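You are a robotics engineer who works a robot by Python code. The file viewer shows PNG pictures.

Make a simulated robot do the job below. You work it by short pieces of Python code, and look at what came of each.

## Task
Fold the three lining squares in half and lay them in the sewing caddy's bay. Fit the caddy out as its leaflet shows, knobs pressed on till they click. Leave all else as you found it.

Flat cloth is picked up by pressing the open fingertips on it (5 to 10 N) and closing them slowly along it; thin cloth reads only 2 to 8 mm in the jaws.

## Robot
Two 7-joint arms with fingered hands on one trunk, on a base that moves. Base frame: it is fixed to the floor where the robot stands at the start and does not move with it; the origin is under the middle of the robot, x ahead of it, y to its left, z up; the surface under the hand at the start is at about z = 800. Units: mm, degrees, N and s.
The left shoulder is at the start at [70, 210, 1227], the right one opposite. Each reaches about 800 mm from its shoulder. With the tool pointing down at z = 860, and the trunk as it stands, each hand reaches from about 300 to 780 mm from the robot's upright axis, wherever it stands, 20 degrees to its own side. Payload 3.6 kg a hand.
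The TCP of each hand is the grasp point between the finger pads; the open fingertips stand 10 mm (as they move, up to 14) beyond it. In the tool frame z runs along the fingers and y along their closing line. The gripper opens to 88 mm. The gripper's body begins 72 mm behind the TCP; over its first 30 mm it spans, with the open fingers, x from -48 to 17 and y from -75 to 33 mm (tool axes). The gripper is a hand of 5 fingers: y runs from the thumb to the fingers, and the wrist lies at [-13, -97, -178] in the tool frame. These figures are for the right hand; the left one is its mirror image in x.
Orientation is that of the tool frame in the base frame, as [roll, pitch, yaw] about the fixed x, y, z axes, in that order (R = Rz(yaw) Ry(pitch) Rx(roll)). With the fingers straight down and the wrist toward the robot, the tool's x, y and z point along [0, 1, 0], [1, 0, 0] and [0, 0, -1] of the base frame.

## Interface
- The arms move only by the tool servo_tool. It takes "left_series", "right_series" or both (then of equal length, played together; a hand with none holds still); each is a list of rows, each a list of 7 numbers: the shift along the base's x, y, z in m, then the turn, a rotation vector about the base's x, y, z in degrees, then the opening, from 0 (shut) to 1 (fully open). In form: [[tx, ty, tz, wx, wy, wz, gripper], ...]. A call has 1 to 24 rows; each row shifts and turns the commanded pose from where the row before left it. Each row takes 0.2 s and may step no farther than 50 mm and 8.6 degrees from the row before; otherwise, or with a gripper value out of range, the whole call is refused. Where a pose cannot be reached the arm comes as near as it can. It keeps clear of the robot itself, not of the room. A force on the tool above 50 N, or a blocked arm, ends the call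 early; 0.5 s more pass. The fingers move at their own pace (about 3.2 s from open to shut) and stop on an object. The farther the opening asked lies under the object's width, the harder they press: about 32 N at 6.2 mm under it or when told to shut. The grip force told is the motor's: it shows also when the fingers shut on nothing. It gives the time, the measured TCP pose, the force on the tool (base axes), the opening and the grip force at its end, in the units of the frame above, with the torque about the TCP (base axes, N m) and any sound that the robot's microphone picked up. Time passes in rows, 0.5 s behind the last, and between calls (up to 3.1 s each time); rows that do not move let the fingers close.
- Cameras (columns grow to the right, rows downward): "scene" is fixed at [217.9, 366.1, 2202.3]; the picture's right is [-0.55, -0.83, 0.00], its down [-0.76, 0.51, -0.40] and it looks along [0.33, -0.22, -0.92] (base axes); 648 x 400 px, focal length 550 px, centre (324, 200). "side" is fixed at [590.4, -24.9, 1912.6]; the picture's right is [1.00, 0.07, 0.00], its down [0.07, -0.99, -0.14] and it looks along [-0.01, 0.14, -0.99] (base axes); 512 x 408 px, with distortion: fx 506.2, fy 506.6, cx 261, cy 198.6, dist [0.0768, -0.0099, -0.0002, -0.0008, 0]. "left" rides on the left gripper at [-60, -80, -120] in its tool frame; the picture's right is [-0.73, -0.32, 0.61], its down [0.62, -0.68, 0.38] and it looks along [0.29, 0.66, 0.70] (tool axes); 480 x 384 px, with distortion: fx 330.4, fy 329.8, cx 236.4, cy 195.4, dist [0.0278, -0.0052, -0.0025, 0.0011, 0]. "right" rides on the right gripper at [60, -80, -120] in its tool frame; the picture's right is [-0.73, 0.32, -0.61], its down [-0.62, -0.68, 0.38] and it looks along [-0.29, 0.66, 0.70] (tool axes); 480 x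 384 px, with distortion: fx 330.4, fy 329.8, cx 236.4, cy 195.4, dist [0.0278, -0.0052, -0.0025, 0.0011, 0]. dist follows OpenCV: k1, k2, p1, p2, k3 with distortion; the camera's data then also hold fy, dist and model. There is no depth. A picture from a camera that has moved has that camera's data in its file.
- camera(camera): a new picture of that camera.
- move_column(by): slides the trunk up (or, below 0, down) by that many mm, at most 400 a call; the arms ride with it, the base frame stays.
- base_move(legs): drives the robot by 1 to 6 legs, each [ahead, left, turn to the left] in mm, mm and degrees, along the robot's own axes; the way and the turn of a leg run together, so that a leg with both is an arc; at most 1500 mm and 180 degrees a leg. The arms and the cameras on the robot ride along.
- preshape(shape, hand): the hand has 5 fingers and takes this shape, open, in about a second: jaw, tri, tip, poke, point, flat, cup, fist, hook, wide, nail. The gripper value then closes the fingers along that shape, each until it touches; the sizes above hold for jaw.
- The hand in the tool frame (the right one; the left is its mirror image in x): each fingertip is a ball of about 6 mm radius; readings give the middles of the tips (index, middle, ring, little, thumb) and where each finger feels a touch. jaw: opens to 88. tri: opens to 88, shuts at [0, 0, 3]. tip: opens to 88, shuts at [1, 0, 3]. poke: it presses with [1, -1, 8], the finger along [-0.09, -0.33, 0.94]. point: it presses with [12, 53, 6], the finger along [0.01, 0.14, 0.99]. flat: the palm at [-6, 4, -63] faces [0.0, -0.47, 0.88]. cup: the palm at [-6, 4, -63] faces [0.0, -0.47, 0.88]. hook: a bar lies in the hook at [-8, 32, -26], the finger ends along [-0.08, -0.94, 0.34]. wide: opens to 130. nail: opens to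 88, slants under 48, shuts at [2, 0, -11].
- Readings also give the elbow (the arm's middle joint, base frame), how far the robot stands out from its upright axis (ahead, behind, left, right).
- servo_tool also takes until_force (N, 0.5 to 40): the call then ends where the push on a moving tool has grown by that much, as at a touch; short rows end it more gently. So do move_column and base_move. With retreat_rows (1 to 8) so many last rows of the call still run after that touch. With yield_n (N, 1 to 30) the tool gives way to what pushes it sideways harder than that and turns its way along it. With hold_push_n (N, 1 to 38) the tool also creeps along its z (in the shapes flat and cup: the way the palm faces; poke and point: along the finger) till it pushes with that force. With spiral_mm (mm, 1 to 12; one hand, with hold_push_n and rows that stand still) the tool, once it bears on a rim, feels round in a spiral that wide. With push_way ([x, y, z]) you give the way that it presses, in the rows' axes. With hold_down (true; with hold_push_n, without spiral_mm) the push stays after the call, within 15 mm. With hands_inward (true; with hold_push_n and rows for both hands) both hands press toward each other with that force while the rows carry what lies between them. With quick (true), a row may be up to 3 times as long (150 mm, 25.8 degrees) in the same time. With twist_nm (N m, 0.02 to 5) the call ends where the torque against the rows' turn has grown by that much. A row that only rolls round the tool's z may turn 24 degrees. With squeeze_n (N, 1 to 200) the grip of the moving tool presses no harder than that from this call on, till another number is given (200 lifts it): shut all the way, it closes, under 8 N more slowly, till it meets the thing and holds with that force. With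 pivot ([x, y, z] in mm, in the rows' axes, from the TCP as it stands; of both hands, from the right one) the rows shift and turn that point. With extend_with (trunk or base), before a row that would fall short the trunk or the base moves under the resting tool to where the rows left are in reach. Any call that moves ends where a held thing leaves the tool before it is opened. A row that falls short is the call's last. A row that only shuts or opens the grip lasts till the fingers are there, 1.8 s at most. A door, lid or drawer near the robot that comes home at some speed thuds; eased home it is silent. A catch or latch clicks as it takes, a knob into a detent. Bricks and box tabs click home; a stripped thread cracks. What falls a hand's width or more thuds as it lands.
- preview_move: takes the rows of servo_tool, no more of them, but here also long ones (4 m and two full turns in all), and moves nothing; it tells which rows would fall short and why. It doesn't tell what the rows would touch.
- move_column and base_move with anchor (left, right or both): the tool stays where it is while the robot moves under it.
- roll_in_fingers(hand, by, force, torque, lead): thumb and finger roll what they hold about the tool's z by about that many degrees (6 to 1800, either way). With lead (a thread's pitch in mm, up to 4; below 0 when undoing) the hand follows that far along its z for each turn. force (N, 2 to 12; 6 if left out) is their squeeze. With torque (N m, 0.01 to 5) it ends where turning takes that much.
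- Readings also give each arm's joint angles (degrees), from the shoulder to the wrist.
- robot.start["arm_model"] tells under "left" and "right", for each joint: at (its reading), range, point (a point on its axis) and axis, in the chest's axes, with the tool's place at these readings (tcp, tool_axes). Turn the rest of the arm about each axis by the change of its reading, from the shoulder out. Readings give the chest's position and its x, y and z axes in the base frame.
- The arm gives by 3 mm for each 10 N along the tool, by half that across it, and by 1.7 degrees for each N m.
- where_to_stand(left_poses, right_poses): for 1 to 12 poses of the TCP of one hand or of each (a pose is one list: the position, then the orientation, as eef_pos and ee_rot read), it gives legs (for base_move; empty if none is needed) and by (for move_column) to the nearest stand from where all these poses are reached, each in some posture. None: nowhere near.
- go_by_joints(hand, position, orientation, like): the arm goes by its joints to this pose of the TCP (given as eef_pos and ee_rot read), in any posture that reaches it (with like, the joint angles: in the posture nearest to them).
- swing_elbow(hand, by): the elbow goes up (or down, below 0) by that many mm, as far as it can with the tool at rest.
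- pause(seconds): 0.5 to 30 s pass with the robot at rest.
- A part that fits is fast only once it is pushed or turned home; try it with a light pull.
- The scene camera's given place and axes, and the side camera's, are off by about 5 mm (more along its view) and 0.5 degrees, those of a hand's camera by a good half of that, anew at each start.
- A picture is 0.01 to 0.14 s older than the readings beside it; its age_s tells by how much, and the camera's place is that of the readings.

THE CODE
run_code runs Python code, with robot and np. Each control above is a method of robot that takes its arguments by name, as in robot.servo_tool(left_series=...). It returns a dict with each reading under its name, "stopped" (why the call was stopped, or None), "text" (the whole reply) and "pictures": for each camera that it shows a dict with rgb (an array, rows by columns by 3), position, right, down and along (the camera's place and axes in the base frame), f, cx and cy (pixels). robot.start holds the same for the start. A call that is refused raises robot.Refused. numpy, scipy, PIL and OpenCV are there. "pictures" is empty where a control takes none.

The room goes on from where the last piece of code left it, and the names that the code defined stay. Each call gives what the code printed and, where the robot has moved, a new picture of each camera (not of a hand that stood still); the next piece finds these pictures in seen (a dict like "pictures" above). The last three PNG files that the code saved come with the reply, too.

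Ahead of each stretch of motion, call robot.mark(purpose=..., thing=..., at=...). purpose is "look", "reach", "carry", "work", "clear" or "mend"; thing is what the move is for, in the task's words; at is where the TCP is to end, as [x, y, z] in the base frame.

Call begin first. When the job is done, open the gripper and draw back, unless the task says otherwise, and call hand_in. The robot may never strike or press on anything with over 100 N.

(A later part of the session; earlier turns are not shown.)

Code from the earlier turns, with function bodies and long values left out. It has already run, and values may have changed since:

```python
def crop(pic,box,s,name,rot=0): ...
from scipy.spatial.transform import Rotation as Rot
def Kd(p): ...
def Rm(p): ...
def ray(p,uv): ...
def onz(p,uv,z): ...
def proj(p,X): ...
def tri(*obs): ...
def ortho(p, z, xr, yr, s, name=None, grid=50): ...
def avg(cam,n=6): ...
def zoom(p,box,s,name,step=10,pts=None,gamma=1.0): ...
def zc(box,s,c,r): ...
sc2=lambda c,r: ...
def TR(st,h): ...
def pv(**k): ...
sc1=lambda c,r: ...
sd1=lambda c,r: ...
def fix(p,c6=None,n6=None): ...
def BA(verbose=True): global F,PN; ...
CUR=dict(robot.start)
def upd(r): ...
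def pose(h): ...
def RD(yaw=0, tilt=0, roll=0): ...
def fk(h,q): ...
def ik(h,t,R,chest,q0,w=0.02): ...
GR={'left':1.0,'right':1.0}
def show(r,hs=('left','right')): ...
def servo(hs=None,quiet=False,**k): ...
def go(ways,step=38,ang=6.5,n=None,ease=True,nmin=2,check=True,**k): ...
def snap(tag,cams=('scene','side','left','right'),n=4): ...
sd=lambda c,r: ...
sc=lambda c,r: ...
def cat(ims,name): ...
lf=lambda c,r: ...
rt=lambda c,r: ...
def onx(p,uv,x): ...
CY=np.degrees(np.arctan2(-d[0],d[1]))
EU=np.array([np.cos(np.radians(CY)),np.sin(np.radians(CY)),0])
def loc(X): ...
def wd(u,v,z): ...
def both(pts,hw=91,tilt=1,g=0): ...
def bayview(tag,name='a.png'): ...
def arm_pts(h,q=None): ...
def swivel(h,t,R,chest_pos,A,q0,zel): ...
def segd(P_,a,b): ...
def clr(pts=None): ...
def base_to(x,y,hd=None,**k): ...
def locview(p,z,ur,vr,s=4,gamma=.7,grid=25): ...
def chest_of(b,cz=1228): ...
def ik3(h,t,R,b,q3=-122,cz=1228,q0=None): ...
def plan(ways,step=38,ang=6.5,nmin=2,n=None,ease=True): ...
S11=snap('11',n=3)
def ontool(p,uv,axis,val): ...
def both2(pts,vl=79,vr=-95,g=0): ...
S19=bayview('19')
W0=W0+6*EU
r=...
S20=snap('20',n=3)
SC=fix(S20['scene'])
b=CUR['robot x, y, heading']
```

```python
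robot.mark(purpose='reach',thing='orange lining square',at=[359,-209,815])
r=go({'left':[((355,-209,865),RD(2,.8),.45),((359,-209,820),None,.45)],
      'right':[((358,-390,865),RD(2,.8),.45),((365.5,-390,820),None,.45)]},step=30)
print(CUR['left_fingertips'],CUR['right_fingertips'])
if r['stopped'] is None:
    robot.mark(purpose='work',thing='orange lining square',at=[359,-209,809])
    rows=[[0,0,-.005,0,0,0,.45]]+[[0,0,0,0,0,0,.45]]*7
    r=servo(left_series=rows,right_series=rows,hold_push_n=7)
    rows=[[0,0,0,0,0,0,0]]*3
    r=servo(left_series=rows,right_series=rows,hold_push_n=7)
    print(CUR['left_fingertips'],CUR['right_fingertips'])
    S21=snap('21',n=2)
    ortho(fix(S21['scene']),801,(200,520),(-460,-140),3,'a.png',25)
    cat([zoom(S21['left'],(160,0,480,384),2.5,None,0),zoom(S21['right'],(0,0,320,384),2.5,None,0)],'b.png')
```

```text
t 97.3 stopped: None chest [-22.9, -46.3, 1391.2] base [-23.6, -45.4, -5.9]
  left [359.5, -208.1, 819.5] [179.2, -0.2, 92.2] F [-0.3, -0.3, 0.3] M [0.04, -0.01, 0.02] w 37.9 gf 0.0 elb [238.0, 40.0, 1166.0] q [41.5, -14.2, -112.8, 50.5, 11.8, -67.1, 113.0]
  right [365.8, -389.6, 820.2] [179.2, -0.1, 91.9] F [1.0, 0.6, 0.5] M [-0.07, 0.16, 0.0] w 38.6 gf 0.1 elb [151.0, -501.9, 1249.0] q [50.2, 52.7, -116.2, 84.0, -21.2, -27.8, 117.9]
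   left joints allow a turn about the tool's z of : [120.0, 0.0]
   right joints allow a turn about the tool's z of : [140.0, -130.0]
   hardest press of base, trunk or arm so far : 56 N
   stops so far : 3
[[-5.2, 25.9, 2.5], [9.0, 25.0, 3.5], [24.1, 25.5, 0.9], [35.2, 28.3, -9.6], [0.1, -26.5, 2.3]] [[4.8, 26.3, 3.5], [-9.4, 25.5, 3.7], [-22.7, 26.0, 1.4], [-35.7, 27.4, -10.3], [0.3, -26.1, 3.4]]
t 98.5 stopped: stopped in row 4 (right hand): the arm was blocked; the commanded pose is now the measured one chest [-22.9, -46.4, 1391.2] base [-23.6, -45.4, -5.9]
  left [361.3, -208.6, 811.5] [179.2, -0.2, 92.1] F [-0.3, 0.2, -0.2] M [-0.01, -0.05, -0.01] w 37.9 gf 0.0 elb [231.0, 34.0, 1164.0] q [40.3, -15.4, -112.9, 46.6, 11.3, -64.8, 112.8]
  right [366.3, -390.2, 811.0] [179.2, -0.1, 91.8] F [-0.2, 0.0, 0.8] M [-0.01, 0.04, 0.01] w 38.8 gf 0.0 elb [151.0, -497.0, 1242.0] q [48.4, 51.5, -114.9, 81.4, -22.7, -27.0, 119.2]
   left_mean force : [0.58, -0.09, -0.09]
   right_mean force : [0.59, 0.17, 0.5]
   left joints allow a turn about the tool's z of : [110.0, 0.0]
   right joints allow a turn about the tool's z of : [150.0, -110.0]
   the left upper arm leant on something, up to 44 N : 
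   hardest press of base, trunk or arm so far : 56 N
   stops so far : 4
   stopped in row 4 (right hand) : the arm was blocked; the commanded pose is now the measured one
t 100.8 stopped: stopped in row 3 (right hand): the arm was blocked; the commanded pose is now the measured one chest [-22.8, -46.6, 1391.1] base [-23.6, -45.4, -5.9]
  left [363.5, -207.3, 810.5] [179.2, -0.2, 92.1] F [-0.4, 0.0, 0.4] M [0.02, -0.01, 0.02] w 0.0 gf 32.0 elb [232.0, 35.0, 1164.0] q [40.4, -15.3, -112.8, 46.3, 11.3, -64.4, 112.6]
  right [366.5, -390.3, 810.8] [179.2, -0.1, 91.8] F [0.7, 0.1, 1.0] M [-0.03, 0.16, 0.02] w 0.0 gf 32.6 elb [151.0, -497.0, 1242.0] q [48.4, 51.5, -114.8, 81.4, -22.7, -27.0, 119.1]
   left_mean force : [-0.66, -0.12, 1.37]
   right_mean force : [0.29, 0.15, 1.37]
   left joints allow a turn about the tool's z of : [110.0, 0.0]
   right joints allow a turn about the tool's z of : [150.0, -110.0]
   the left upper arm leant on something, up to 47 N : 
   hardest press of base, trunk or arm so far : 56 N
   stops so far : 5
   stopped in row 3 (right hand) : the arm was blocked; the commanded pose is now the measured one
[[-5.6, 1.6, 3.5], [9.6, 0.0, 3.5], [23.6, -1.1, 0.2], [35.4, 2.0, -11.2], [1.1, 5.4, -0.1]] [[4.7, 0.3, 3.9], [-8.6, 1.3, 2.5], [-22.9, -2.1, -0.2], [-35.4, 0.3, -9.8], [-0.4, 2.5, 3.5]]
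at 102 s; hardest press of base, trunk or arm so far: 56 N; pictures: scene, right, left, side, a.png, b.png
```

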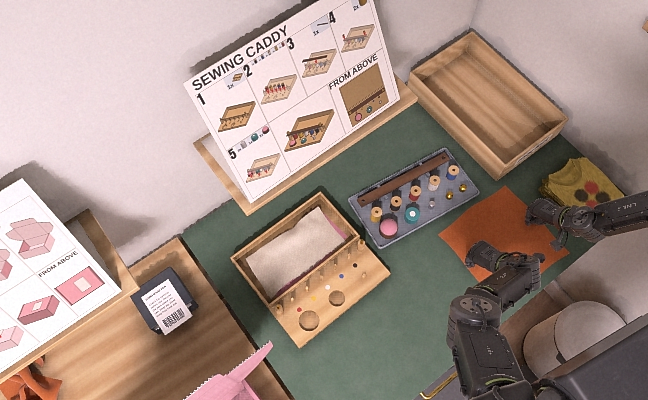

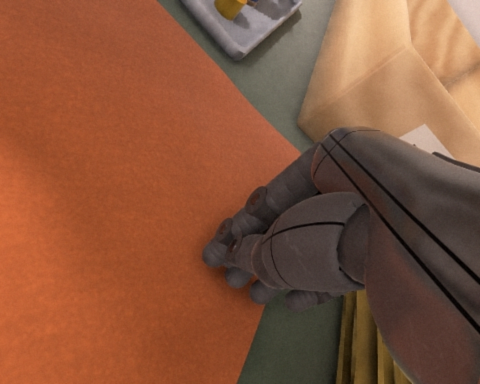

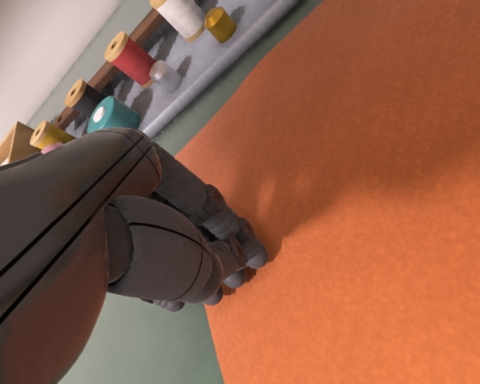

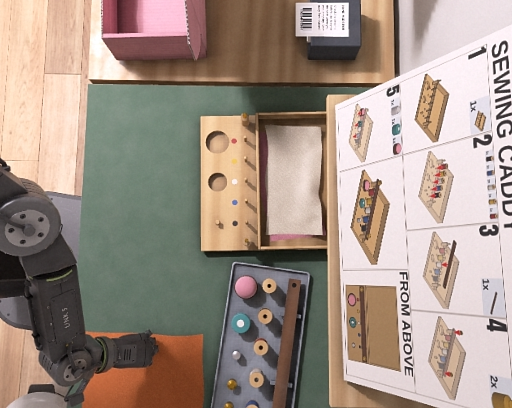

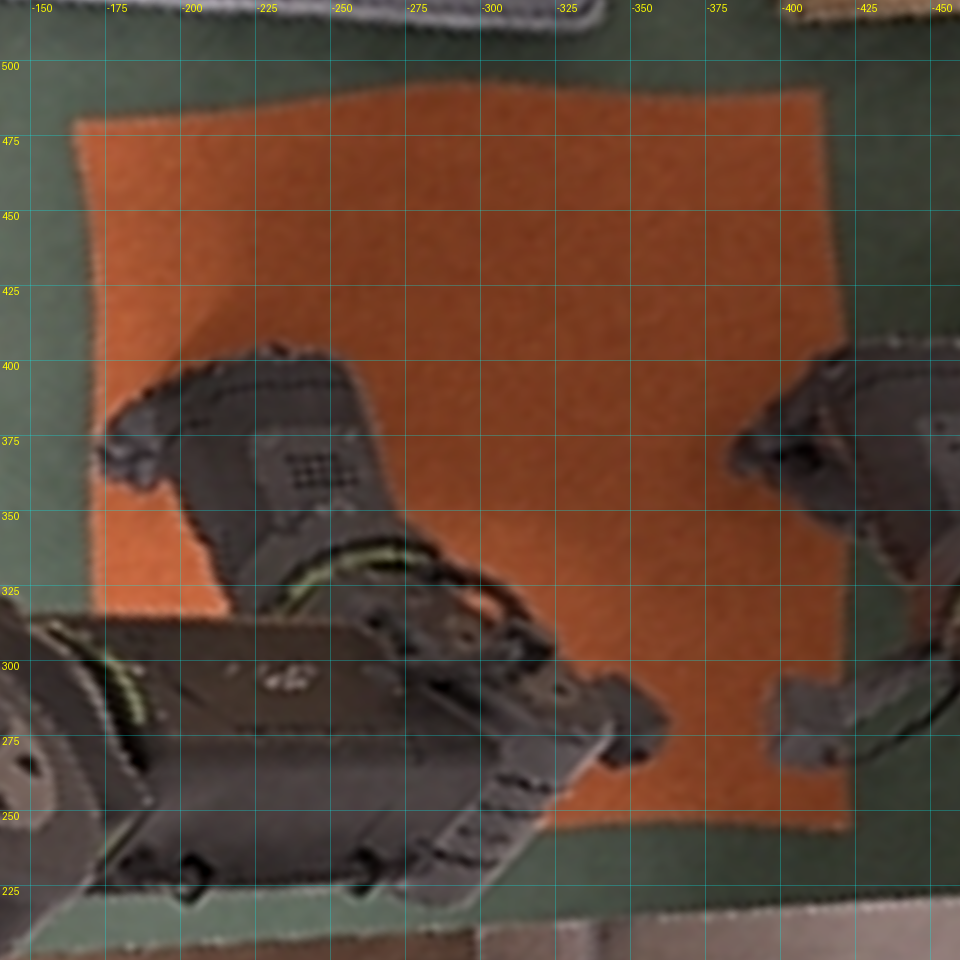

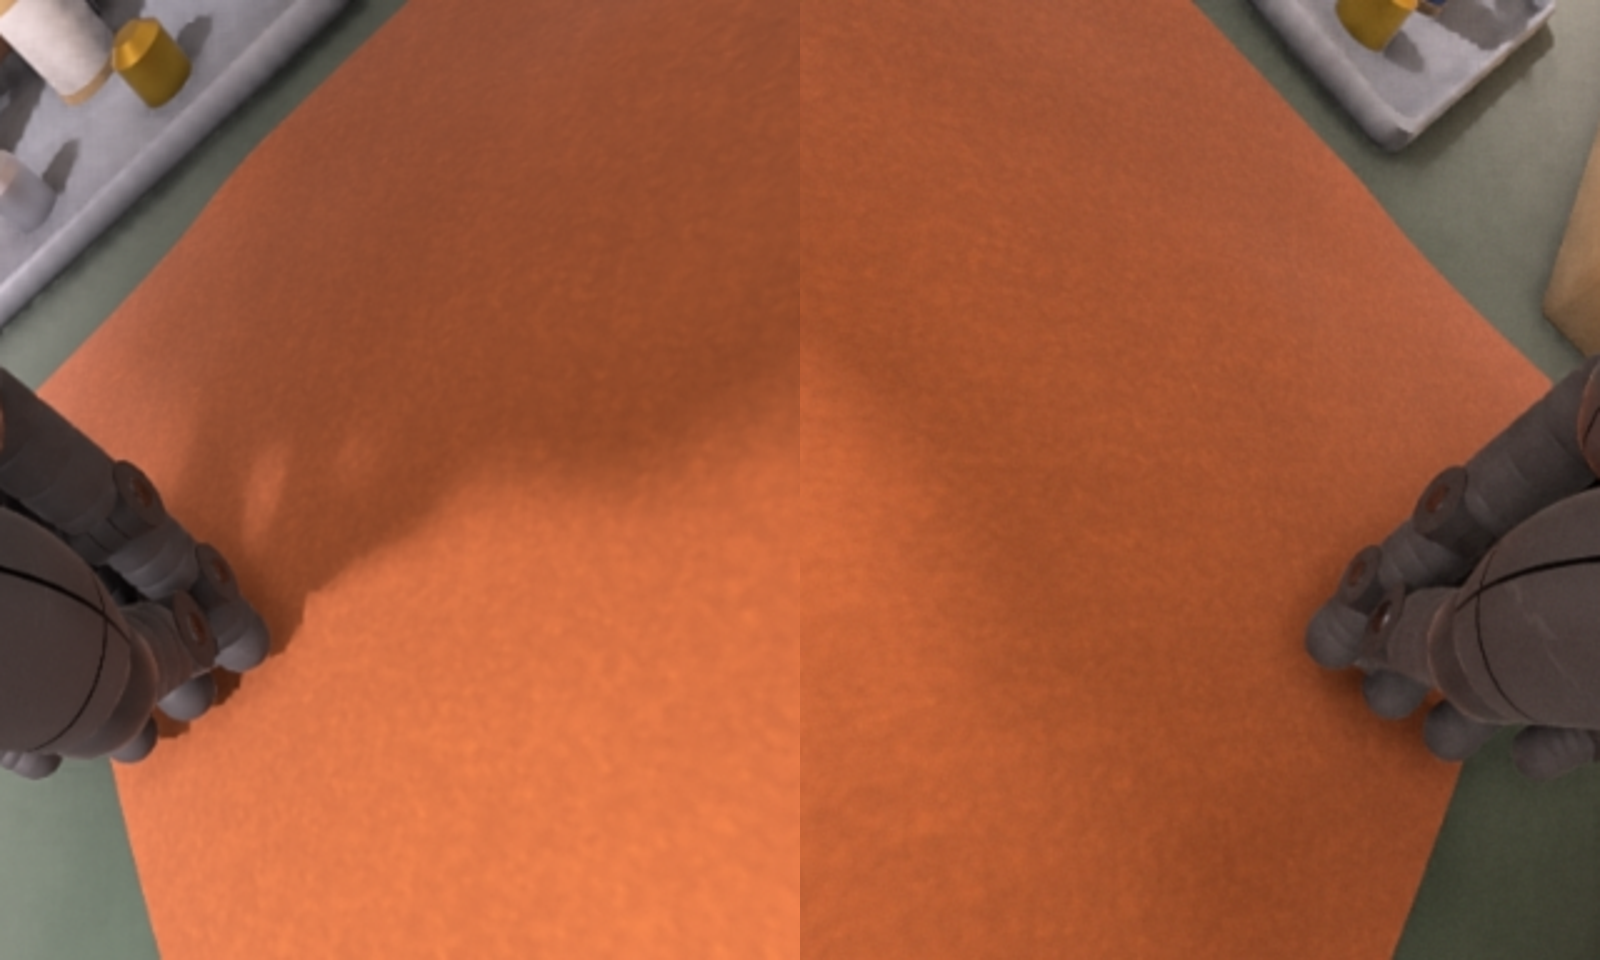

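```python
_servo=servo
def servo(hs=None,quiet=False,ok=(),**k):
    r=_servo(hs=hs,quiet=quiet,**k)
    if any('leant' in a for a in r) or (r['stopped'] and not any(s in r['stopped'] for s in ('as much as was asked',)+tuple(ok))):
        if quiet: show(r)
        raise RuntimeError('unexpected: %s'%r['stopped'])
    return r
def chestgap(q):
    p=fk('left',q)[2]; a,b_=p[1],p[3]
    return (a+(b_-a)*(150-a[1])/(b_[1]-a[1])).round(0) if b_[1]<150 else 'free'
print('now',chestgap(CUR['left_joint angles']))
b=CUR['robot x, y, heading']
for hd in (-5.9,-11):
  for cz in (1391,1340,1300,1270):
    bb=(b[0],b[1],hd)
    ql,el,pl=ik3('left',np.array([360,-209,809]),RD(2),bb,-112,cz); qr,er,pr=ik3('right',np.array([365,-390,809]),RD(2),bb,-114,cz)
    qr2,er2,pr2=ik3('right',np.array([385,-385,915]),RD(2),bb,-114,cz)
    print(hd,cz,ql.round(0),round(el,1),chestgap(ql),'R elbow',pr[3],pr2[3])
```

```text
now [ 166.  150. -125.]
-5.9 1391 [  40.  -15. -112.   46.   12.  -63.  112.] 0.0 [ 165.  150. -126.] R elbow [ 150.  -497.3 1238.3] [ 134.2 -535.3 1302. ]
-5.9 1340 [  48.  -10. -112.   64.   16.  -74.  113.] 0.0 [ 224.  150. -153.] R elbow [ 137.2 -522.2 1221.1] [ 116.9 -549.  1277.9]
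-5.9 1300 [  53.   -8. -112.   74.   21.  -80.  114.] 0.0 [ 267.  150. -160.] R elbow [ 124.7 -537.1 1205.3] [ 102.4 -556.8 1256.2]
-5.9 1270 [  62.   -9. -118.   80.   30.  -81.  120.] 0.0 [ 273.  150. -119.] R elbow [ 114.2 -546.  1192.2] [  91.4 -561.1 1238.1]
-11 1391 [  42.  -10. -112.   52.   13.  -67.  116.] 0.0 [ 212.  150. -172.] R elbow [ 133.2 -493.9 1230.9] [ 121.8 -532.6 1294. ]
-11 1340 [  49.   -5. -112.   68.   17.  -76.  117.] 0.0 free R elbow [ 121.6 -519.7 1212.9] [ 107.5 -546.8 1270.6]
-11 1300 [  57.   -4. -115.   78.   24.  -81.  120.] 0.0 free R elbow [ 110.7 -535.  1196.8] [  95.9 -555.  1250.2]
-11 1270 [  67.   -6. -121.   84.   33.  -81.  127.] 0.1 free R elbow [ 101.8 -544.2 1183.6] [  87.2 -559.7 1233.9]
at 102 s; hardest press of base, trunk or arm so far: 56 N; pictures: none, as the robot has not moved
```

```python
robot.mark(purpose='mend',thing='orange lining square',at=[360,-209,820])
r=go({'left':[((361,-209,818),None,0),((361.5,-209,822),RD(2,.8),.45)],'right':[((366.5,-390,818),None,0),((367.5,-390,822),RD(2,.8),.45)]},n=3,step=5)
r=upd(robot.move_column(by=-50,anchor='both')); show(r); print(chestgap(CUR['left_joint angles']))
assert r['stopped'] is None
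S22=snap('22',('scene',),3); ortho(fix(S22['scene']),801,(200,520),(-460,-140),3,'a.png',25)
```

```text
t 103.5 stopped: None chest [-22.9, -46.5, 1391.5] base [-23.6, -45.4, -5.9]
  left [361.5, -209.3, 821.8] [179.2, -0.2, 92.2] F [-0.1, 0.0, -0.2] M [0.0, -0.03, 0.0] w 37.0 gf 0.0 elb [231.0, 45.0, 1159.0] q [38.9, -13.2, -106.7, 50.5, 6.8, -67.6, 109.3]
  right [367.7, -389.8, 821.9] [179.2, -0.1, 91.8] F [0.5, 0.8, -0.4] M [-0.09, 0.03, -0.05] w 37.7 gf 0.0 elb [151.0, -502.0, 1250.0] q [50.3, 52.8, -115.9, 84.0, -20.6, -27.7, 117.3]
   left joints allow a turn about the tool's z of : [90.0, 0.0]
   right joints allow a turn about the tool's z of : [140.0, -130.0]
   hardest press of base, trunk or arm so far : 56 N
   stops so far : 5
t 104.9 stopped: None chest [-22.8, -46.3, 1341.0] base [-23.6, -45.4, -5.9]
  left [361.4, -209.0, 822.6] [179.2, -0.2, 92.2] F [-0.2, 0.2, 0.1] M [0.0, -0.02, -0.01] w 37.9 gf 0.1 elb [259.0, 68.0, 1119.9] q [43.8, -8.1, -104.4, 66.9, 9.3, -78.1, 107.8]
  right [368.6, -389.7, 822.3] [179.2, -0.1, 91.8] F [0.3, 0.5, 0.4] M [-0.06, 0.07, -0.02] w 39.1 gf 0.1 elb [145.0, -523.0, 1238.0] q [59.8, 59.0, -120.9, 96.1, -12.0, -30.8, 109.4]
   hardest press of base, trunk or arm so far : 56 N
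   stops so far : 5
[ 236.  150. -183.]
at 105 s; hardest press of base, trunk or arm so far: 56 N; pictures: scene, right, left, side, a.png
```

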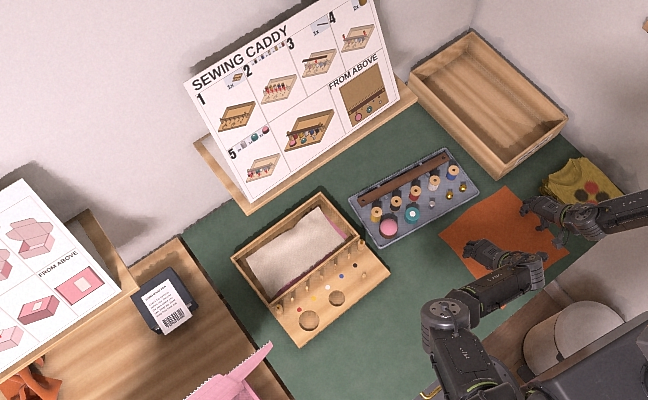

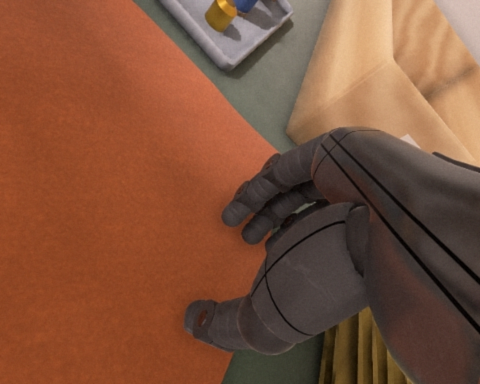

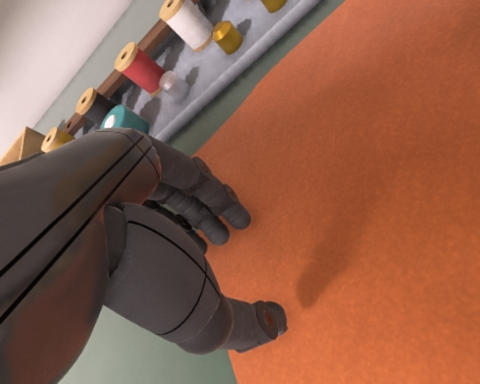

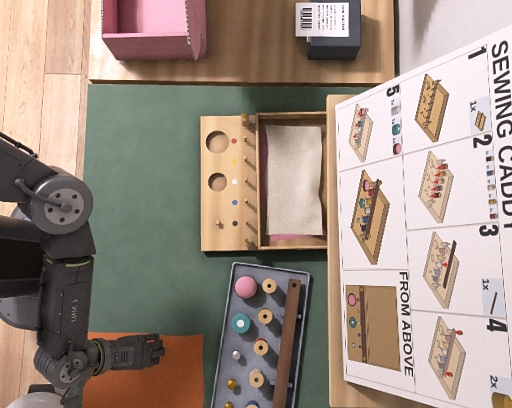

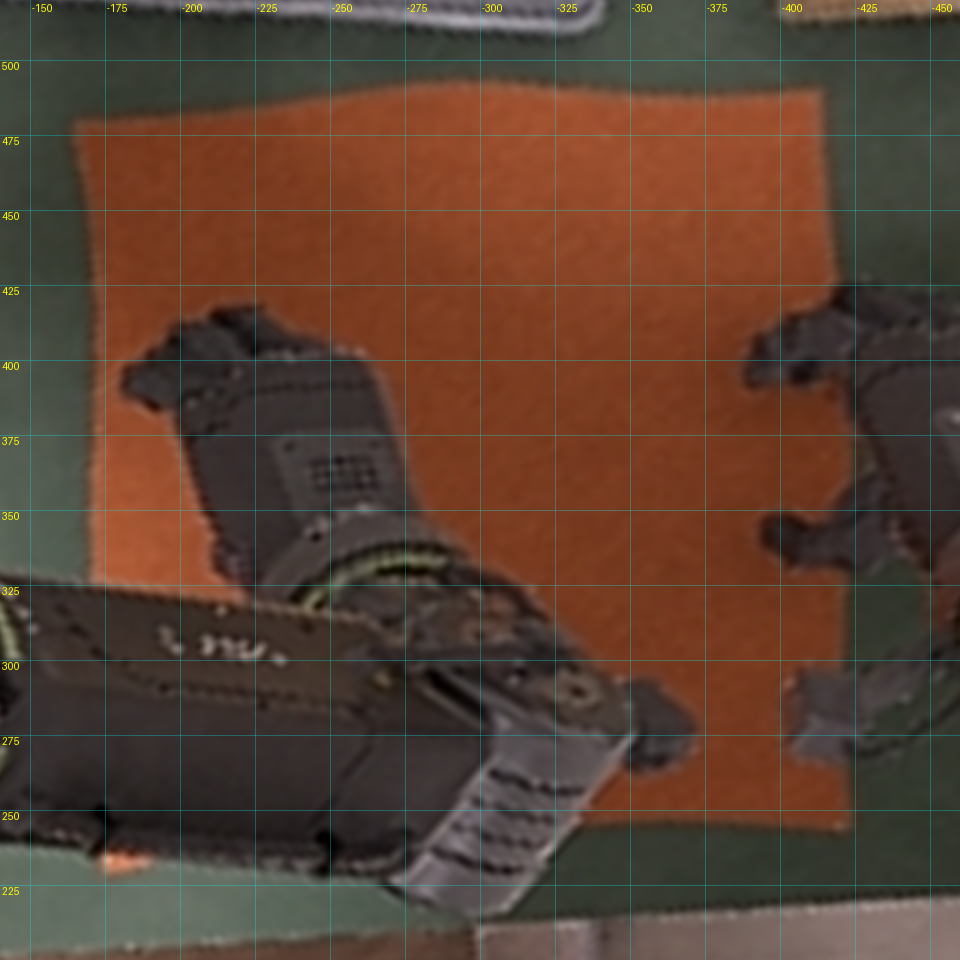

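```python
robot.mark(purpose='work',thing='orange lining square',at=[361,-209,809])
rows=[[0,0,-.005,0,0,0,.45],[0,0,-.004,0,0,0,.45]]+[[0,0,0,0,0,0,.45]]*7
r=servo(left_series=rows,right_series=rows,hold_push_n=7)
assert CUR['left_force'][2]>3.5 and CUR['right_force'][2]>3.5
rows=[[0,0,0,0,0,0,0]]*3
r=servo(left_series=rows,right_series=rows,hold_push_n=7)
print(CUR['left_fingertips'],CUR['right_fingertips'])
S21=snap('21',n=2)
ortho(fix(S21['scene']),801,(200,520),(-460,-140),3,'a.png',25)
cat([zoom(S21['left'],(160,0,480,384),2.5,None,0),zoom(S21['right'],(0,0,320,384),2.5,None,0)],'b.png')
```

```text
t 107.4 stopped: None chest [-24.3, -45.2, 1341.3] base [-23.6, -45.4, -5.9]
  left [361.1, -208.9, 810.7] [179.4, -0.2, 92.1] F [0.0, 1.4, 6.6] M [0.0, 0.17, -0.03] w 38.6 gf 0.2 elb [252.0, 63.0, 1116.0] q [42.5, -9.1, -104.5, 63.1, 8.6, -75.6, 107.6]
  right [367.7, -389.4, 810.6] [179.4, -0.1, 91.9] F [0.1, -1.2, 7.5] M [-0.02, 0.24, 0.06] w 39.3 gf 0.1 elb [147.0, -519.0, 1229.0] q [57.3, 57.6, -119.5, 93.2, -13.4, -29.8, 110.6]
   left_mean force : [0.5, 0.8, 7.45]
   right_mean force : [0.12, -0.53, 7.07]
   left joints allow a turn about the tool's z of : [90.0, -10.0]
   right joints allow a turn about the tool's z of : [120.0, -310.0]
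   hardest press of base, trunk or arm so far : 56 N
   stops so far : 5
t 110.1 stopped: stopped in row 2 (left hand): the held thing left the tool; the commanded pose is now the measured one chest [-24.2, -46.0, 1341.2] base [-23.7, -45.4, -5.9]
  left [360.8, -209.6, 810.0] [179.2, -0.2, 92.1] F [-2.2, 0.2, 5.5] M [0.02, 0.0, 0.02] w 0.0 gf 0.0 elb [252.0, 63.0, 1116.0] q [42.4, -9.2, -104.5, 63.0, 8.3, -75.6, 107.8]
  right [367.1, -389.3, 809.9] [179.2, -0.1, 91.8] F [0.8, 0.4, 2.5] M [-0.08, 0.24, -0.01] w 0.0 gf 32.1 elb [147.0, -519.0, 1228.0] q [57.0, 57.6, -119.2, 93.2, -13.8, -30.0, 110.9]
   left_mean force : [0.19, -0.57, 1.96]
   right_mean force : [0.96, 0.82, 0.94]
   left joints allow a turn about the tool's z of : [90.0, -10.0]
   right joints allow a turn about the tool's z of : [120.0, -310.0]
   hardest press of base, trunk or arm so far : 56 N
   stops so far : 5
   stopped in row 2 (left hand) : the held thing left the tool; the commanded pose is now the measured one
Traceback (most recent call last):
  File "code61", line 7, in <module>
    r=servo(left_series=rows,right_series=rows,hold_push_n=7)
  File "code59", line 7, in servo
    raise RuntimeError('unexpected: %s'%r['stopped'])
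RuntimeError: unexpected: stopped in row 2 (left hand): the held thing left the tool; the commanded pose is now the measured one
at 110 s; hardest press of base, trunk or arm so far: 56 N; pictures: scene, right, left, side
```

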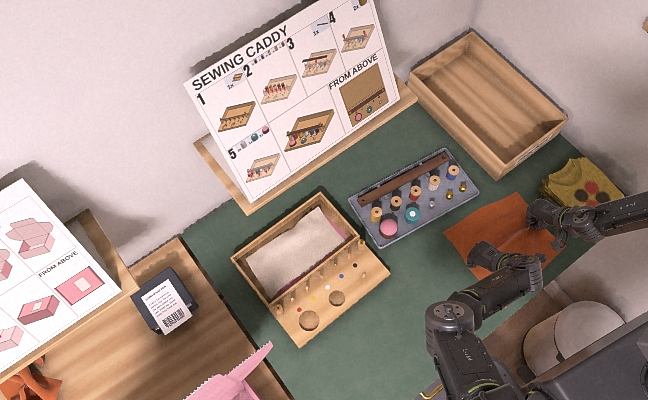

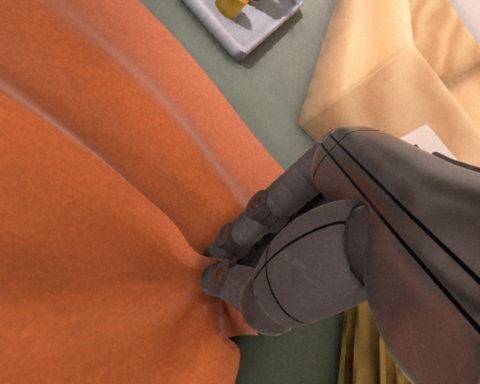

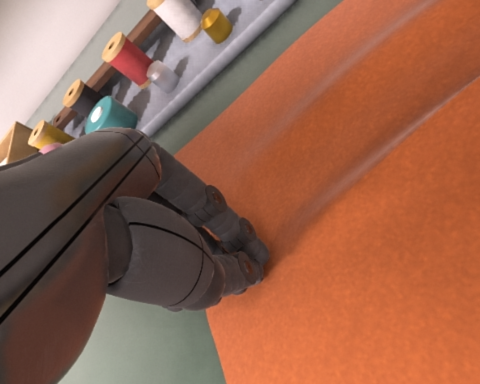

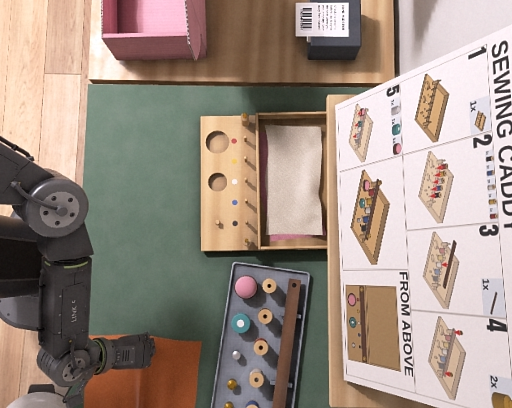

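```python
GR.update(left=0,right=0)
print(CUR['left_fingertips'],CUR['right_fingertips'])
S21=snap('21',n=3)
cat([ortho(fix(S21['scene']),801,(200,520),(-460,-140),3,None,25),ortho(fix(S21['side']),801,(200,520),(-350,-140),3,None,25)],'a.png')
cat([zoom(S21['left'],(160,0,480,384),2.5,None,0,gamma=.8),zoom(S21['right'],(0,0,320,384),2.5,None,0,gamma=.8)],'b.png')
```

```text
[[-6.2, 2.0, 2.6], [8.8, -3.1, 2.1], [23.3, -2.0, -0.4], [36.0, 0.0, -10.0], [-0.5, -3.5, 1.3]] [[5.1, -1.2, 2.1], [-8.6, -3.9, 2.3], [-23.5, -0.6, -0.7], [-35.4, 0.0, -11.1], [1.3, -10.5, 0.6]]
at 110 s; hardest press of base, trunk or arm so far: 56 N; pictures: a.png, b.png
```

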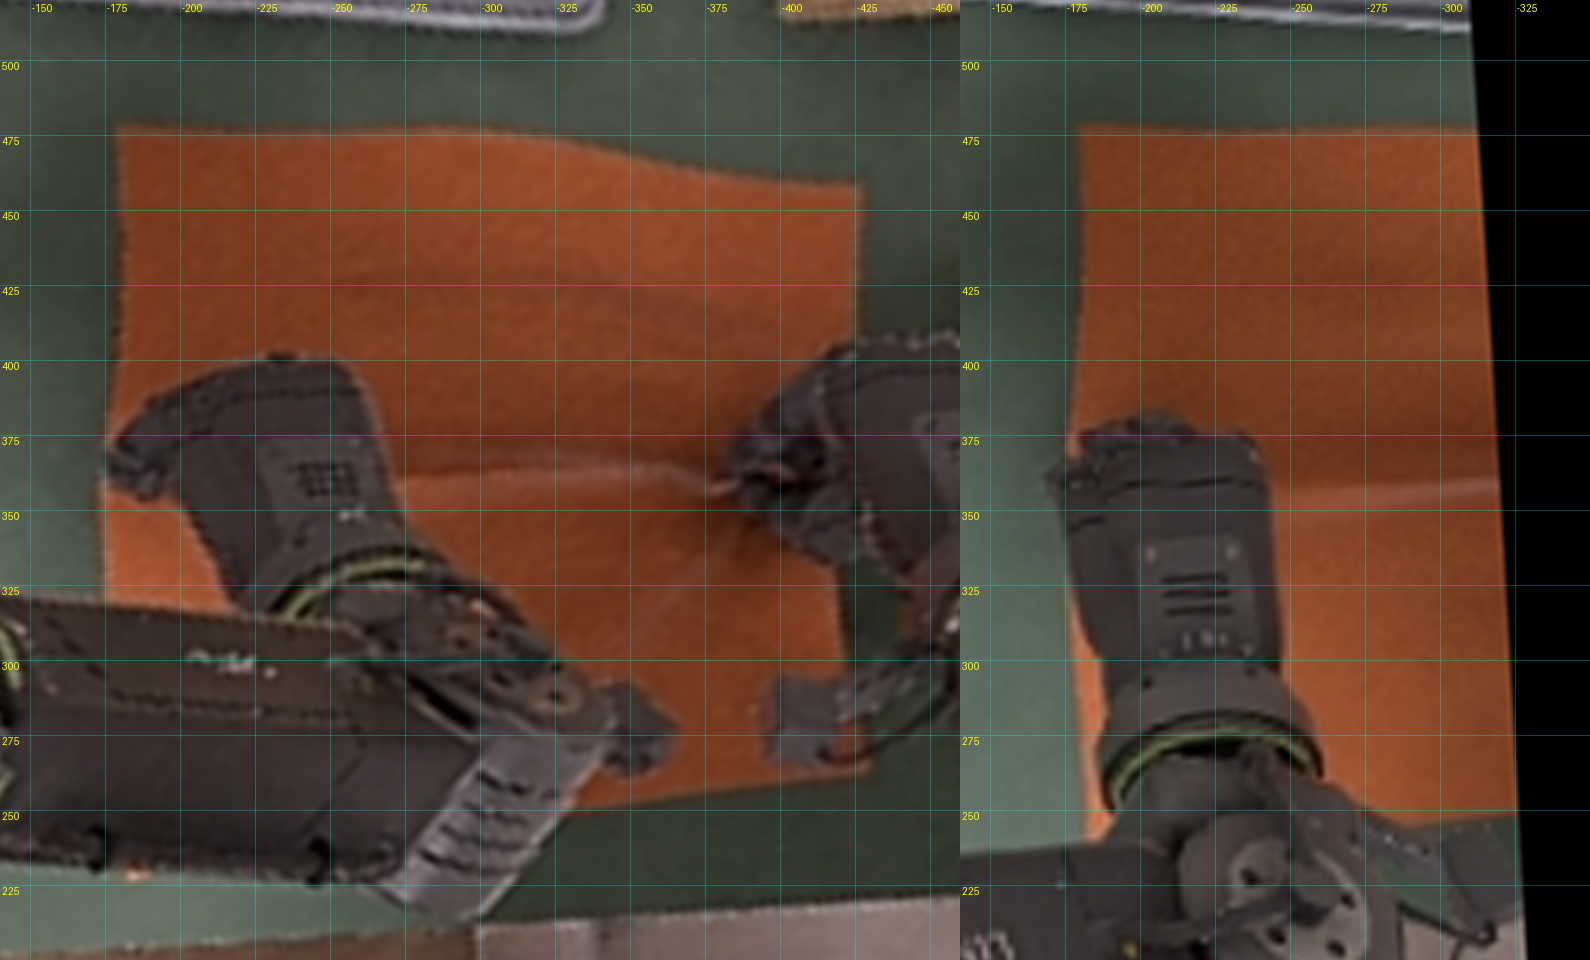

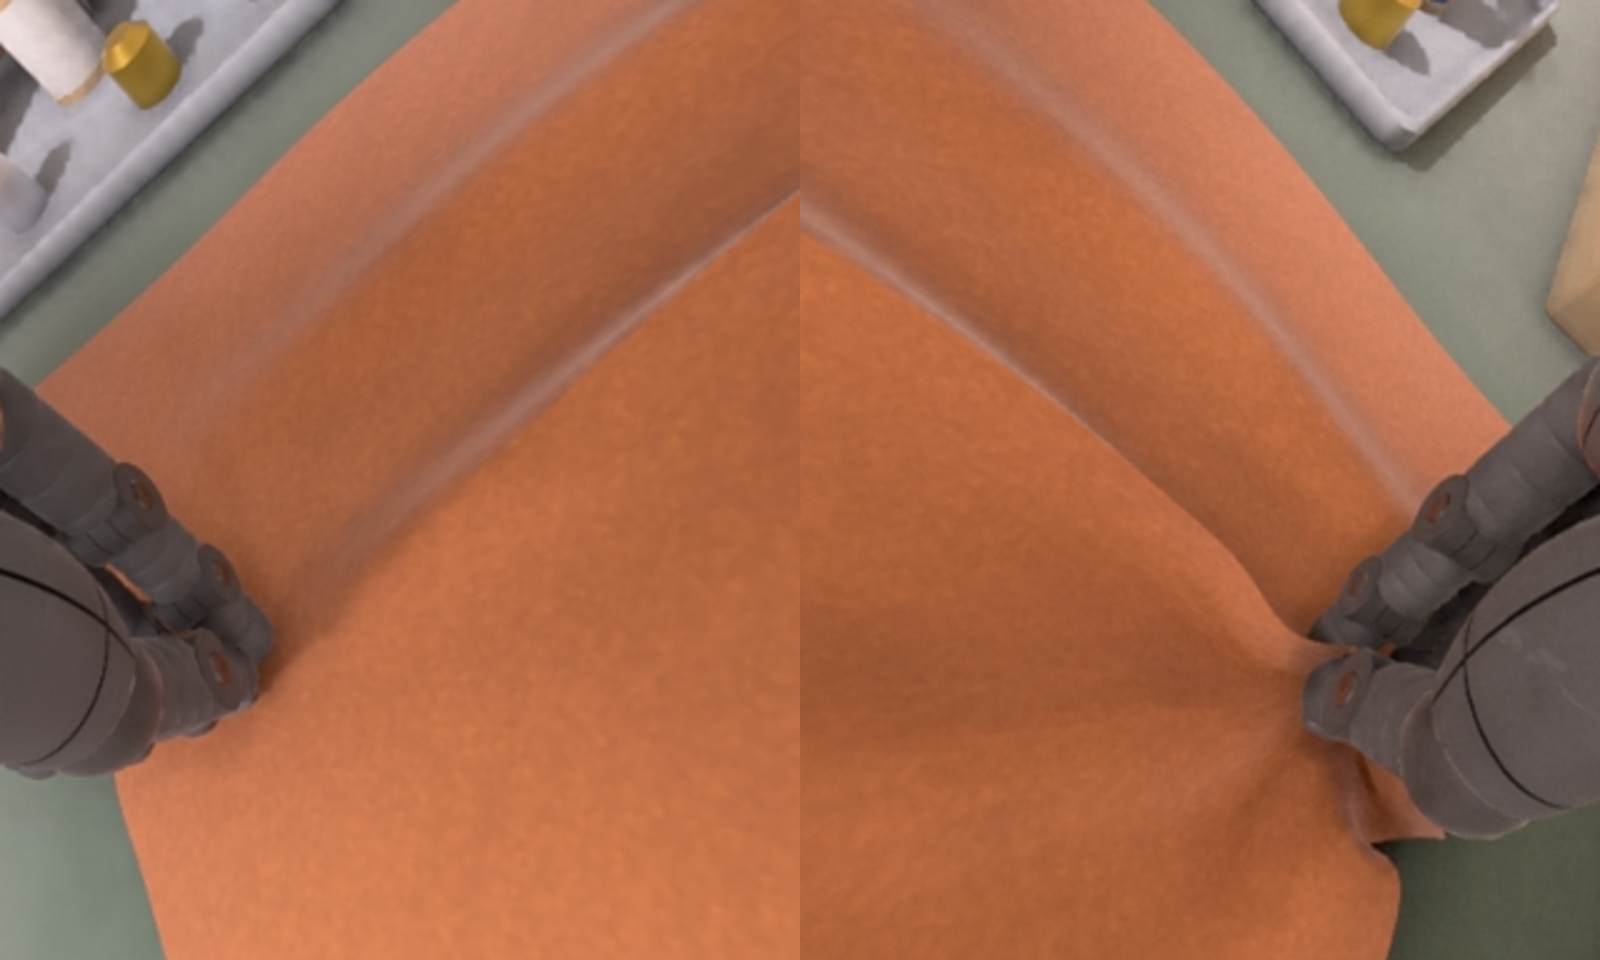

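```python
robot.mark(purpose='mend',thing='orange lining square',at=[357,-213,809])
t,R=pose('left')
r=servo(left_series=[[0,0,.005,0,0,0,0],[-.002,-.002,.004,0,0,0,.5],[-.002,-.002,0,0,0,0,.5],[0,0,0,0,0,0,.5],[0,0,0,0,0,0,.5]])
rows=[[0,0,-.005,0,0,0,.5]]+[[0,0,0,0,0,0,.5]]*7
r=servo(left_series=rows,hold_push_n=9); print(CUR['left_fingertips'])
assert CUR['left_force'][2]>3.5
r=servo(left_series=[[0,0,0,0,0,0,0]]*3,hold_push_n=9,ok=('held thing',))
print(CUR['left_fingertips'])
S21=snap('21',n=2)
cat([ortho(fix(S21['scene']),801,(200,520),(-460,-140),3,None,25),ortho(fix(S21['side']),801,(200,520),(-350,-140),3,None,25)],'a.png')
cat([zoom(S21['left'],(160,0,480,384),2.5,None,0,gamma=.8),zoom(S21['right'],(0,0,320,384),2.5,None,0,gamma=.8)],'b.png')
```

```text
t 111.6 stopped: None chest [-23.2, -46.1, 1340.8] base [-23.6, -45.4, -5.9]
  left [357.5, -213.2, 817.9] [179.2, -0.2, 92.2] F [0.1, -0.1, 0.0] M [0.03, 0.01, 0.0] w 42.8 gf 0.1 elb [243.0, 67.0, 1107.0] q [39.5, -8.5, -99.3, 64.9, 4.1, -77.9, 104.2]
   left_mean force : [-0.04, 0.1, -0.07]
   right_mean force : [0.86, 0.12, 2.95]
   left joints allow a turn about the tool's z of : [90.0, -10.0]
   hardest press of base, trunk or arm so far : 56 N
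   stops so far : 5
t 113.6 stopped: None chest [-24.3, -45.4, 1340.9] base [-23.6, -45.4, -5.9]
  left [357.5, -213.8, 810.5] [179.6, -0.1, 92.1] F [0.0, 1.2, 10.8] M [0.01, 0.3, -0.02] w 44.5 gf 0.1 elb [239.0, 64.0, 1106.0] q [38.8, -9.2, -99.1, 62.5, 3.8, -76.0, 103.9]
   left_mean force : [0.36, 0.81, 9.13]
   left_touch : [None, None, None, None, [-3.2, -32.1, 9.8]]
   right_mean force : [1.1, 0.09, 2.63]
   left joints allow a turn about the tool's z of : [90.0, 0.0]
   hardest press of base, trunk or arm so far : 56 N
   stops so far : 5
[[-5.0, 27.5, 3.1], [8.3, 28.7, 3.5], [23.8, 27.7, 0.2], [36.6, 29.9, -9.3], [1.0, -28.8, 3.5]]
t 117.3 stopped: None chest [-23.8, -45.2, 1340.9] base [-23.6, -45.4, -5.9]
  left [358.7, -213.1, 809.7] [179.0, -0.2, 92.1] F [3.1, -0.2, 10.4] M [0.11, -0.02, -0.01] w 1.5 gf 31.6 elb [239.0, 63.0, 1105.0] q [38.7, -9.3, -99.3, 62.2, 3.2, -76.1, 104.2]
   left_mean force : [2.74, -0.22, 9.71]
   right_mean force : [0.9, 0.78, 2.52]
   left joints allow a turn about the tool's z of : [90.0, 0.0]
   hardest press of base, trunk or arm so far : 56 N
   stops so far : 5
[[-5.0, 10.1, 3.5], [9.3, -1.3, 2.1], [22.6, 0.2, -0.3], [36.0, 0.7, -10.7], [-5.4, -0.9, -1.6]]
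at 117 s; hardest press of base, trunk or arm so far: 56 N; pictures: scene, left, side, a.png, b.png
```

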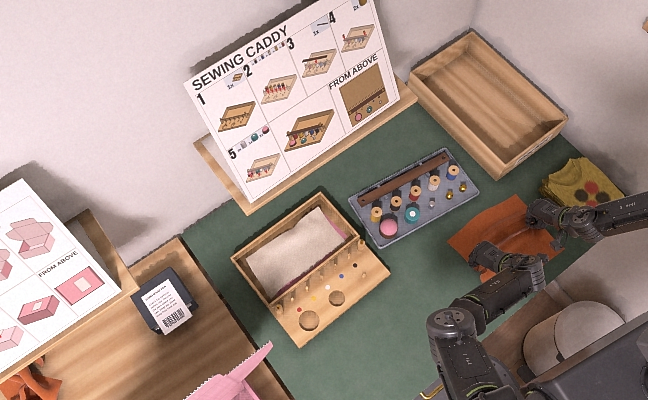

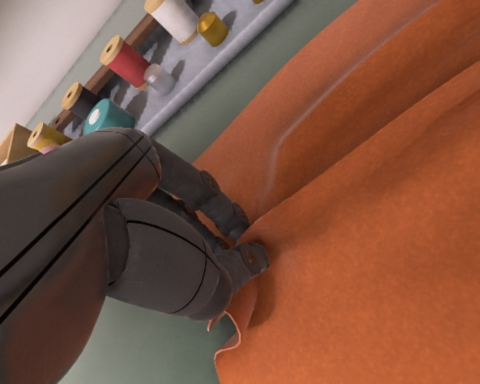

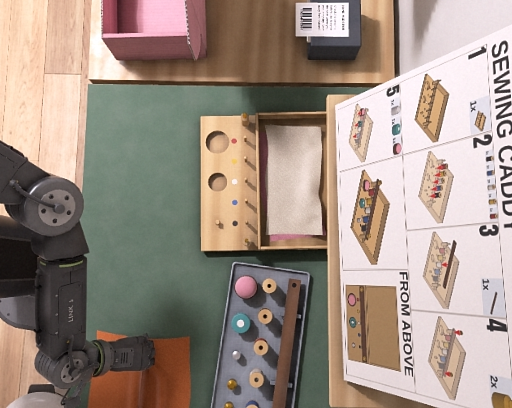

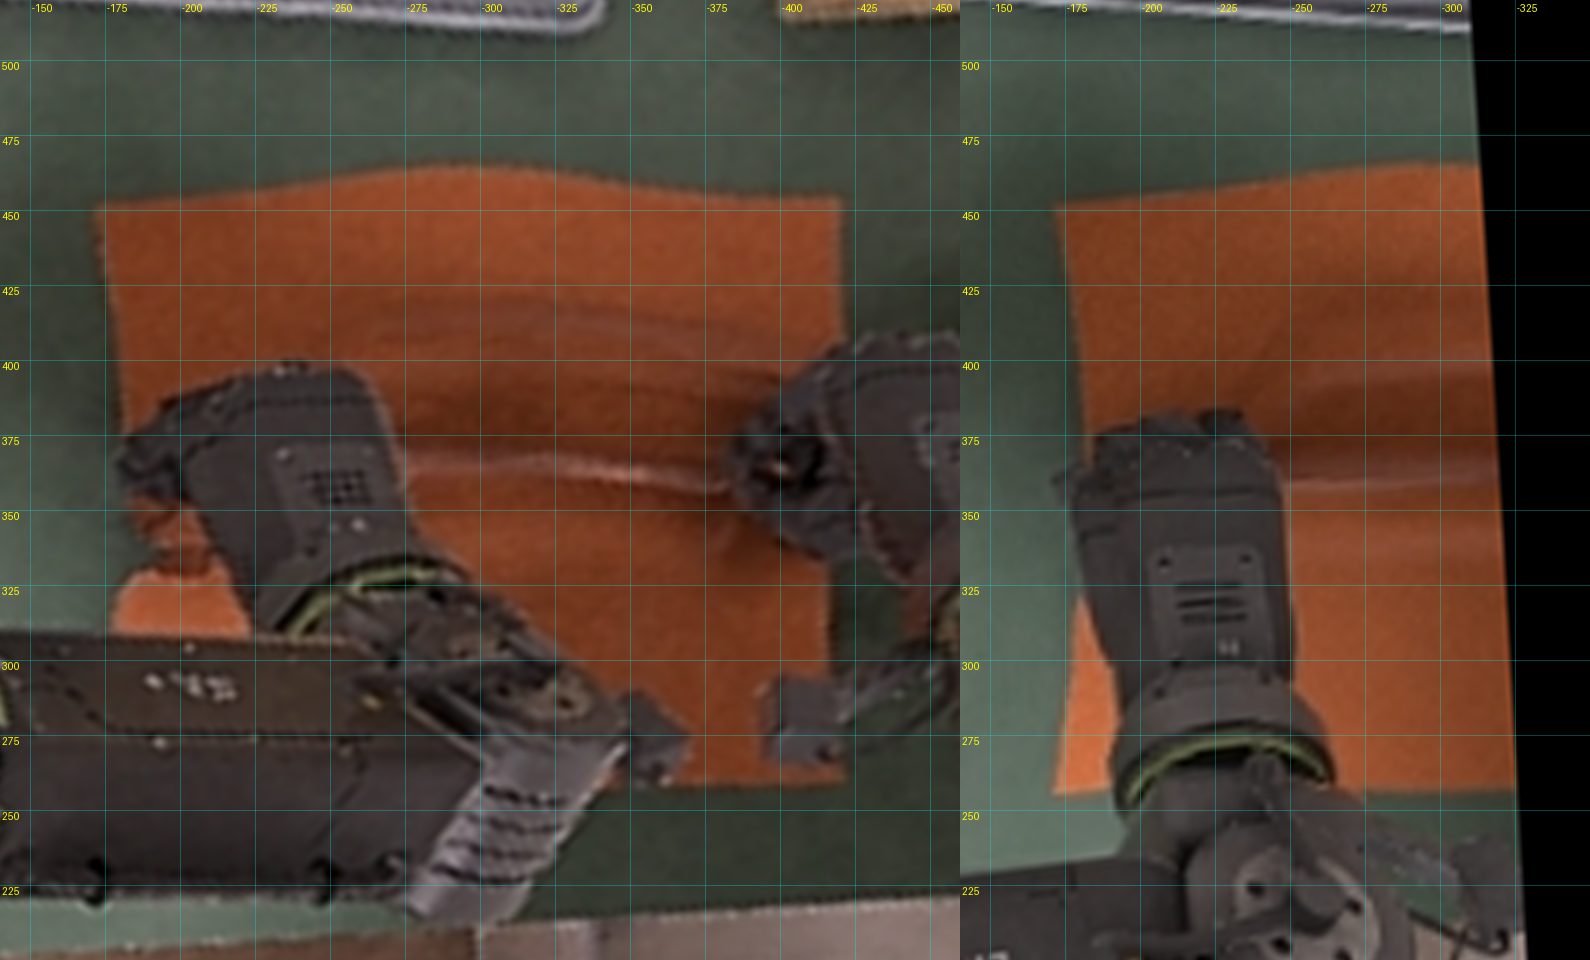

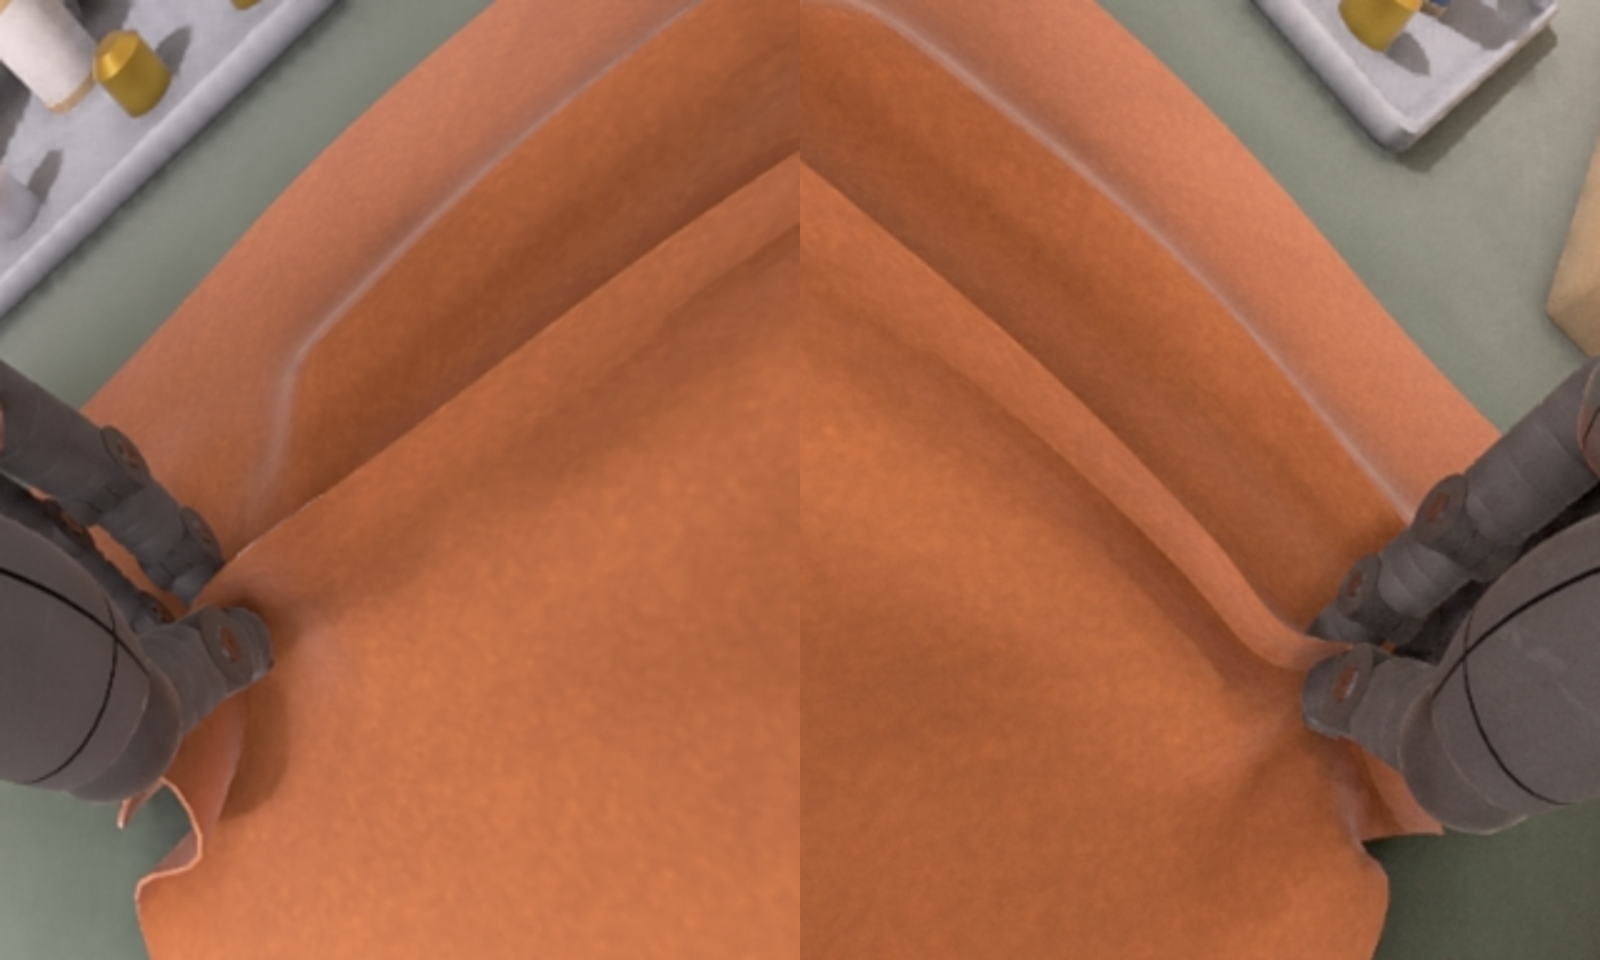

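```python
robot.mark(purpose='work',thing='orange lining square',at=[380,59,965])
r=upd(robot.move_column(by=50)); show(r); assert r['stopped'] is None
BB=(104,62,6.0)
def pre(p,R,bnew):
    b=CUR['robot x, y, heading']; A=Rot.from_euler('z',b[2]-bnew[2],degrees=True).as_matrix()
    return A@(np.array(p)-[bnew[0],bnew[1],0])+[b[0],b[1],0],A@R
pl,Rl=pre(wd(-45,85,965),RD(CY-8,1,11),BB); pr,Rr=pre(wd(-45,-93.5,965),RD(CY,1,2),BB); print(pl,pr)
r=go({'left':[((368,-208,910),None,0),((380,-160,950),None,0),((385,-50,965),RD(-6,1,5),0),(pl,Rl,0)],
      'right':[((376,-385,910),None,0),((386,-337.5,950),None,0),((377,-228,965),RD(-3,1,1),0),(pr,Rr,0)]},step=24)
S23=snap('23',n=2)
cat([zoom(S23['left'],(160,0,480,384),2.5,None,0,gamma=.8),zoom(S23['right'],(0,0,320,384),2.5,None,0,gamma=.8)],'b.png')
```

```text
t 118.7 stopped: None chest [-22.8, -46.6, 1390.7] base [-23.7, -45.4, -5.9]
  left [357.4, -213.7, 856.1] [179.2, -0.2, 92.2] F [0.0, -0.7, 0.1] M [0.0, 0.03, -0.01] w 0.0 gf 31.9 elb [237.0, 63.0, 1154.0] q [38.4, -9.4, -99.6, 61.7, 3.2, -75.7, 104.5]
  right [367.8, -389.7, 858.8] [179.2, -0.1, 91.8] F [0.0, 1.2, 0.8] M [-0.06, 0.06, -0.05] w 0.0 gf 32.1 elb [147.0, -518.0, 1278.0] q [57.2, 57.5, -119.6, 93.3, -14.1, -30.1, 111.3]
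   hardest press of base, trunk or arm so far : 56 N
   stops so far : 5
[371.1  61.4 965. ] [ 349.3 -115.8  965. ]
t 122.5 stopped: None chest [-21.9, -43.6, 1391.1] base [-23.6, -45.4, -5.9]
  left [371.1, 62.7, 965.4] [179.1, -10.8, 75.0] F [-0.6, -2.0, 0.5] M [0.06, 0.01, 0.04] w 0.0 gf 32.2 elb [340.0, 281.0, 1329.0] q [81.2, 32.6, -138.3, 123.8, 10.3, -75.5, 112.4]
  right [349.3, -113.6, 966.2] [179.0, -2.0, 83.1] F [1.1, 1.0, 0.0] M [0.07, 0.11, 0.04] w 0.0 gf 32.4 elb [291.0, -371.0, 1286.0] q [72.6, 20.4, -125.5, 117.3, 16.8, -81.0, 124.4]
   left joints allow a turn about the tool's z of : [60.0, -10.0]
   right joints allow a turn about the tool's z of : [0.0, -360.0]
   hardest press of base, trunk or arm so far : 56 N
   stops so far : 5
at 123 s; hardest press of base, trunk or arm so far: 56 N; pictures: scene, right, left, side, b.png
```

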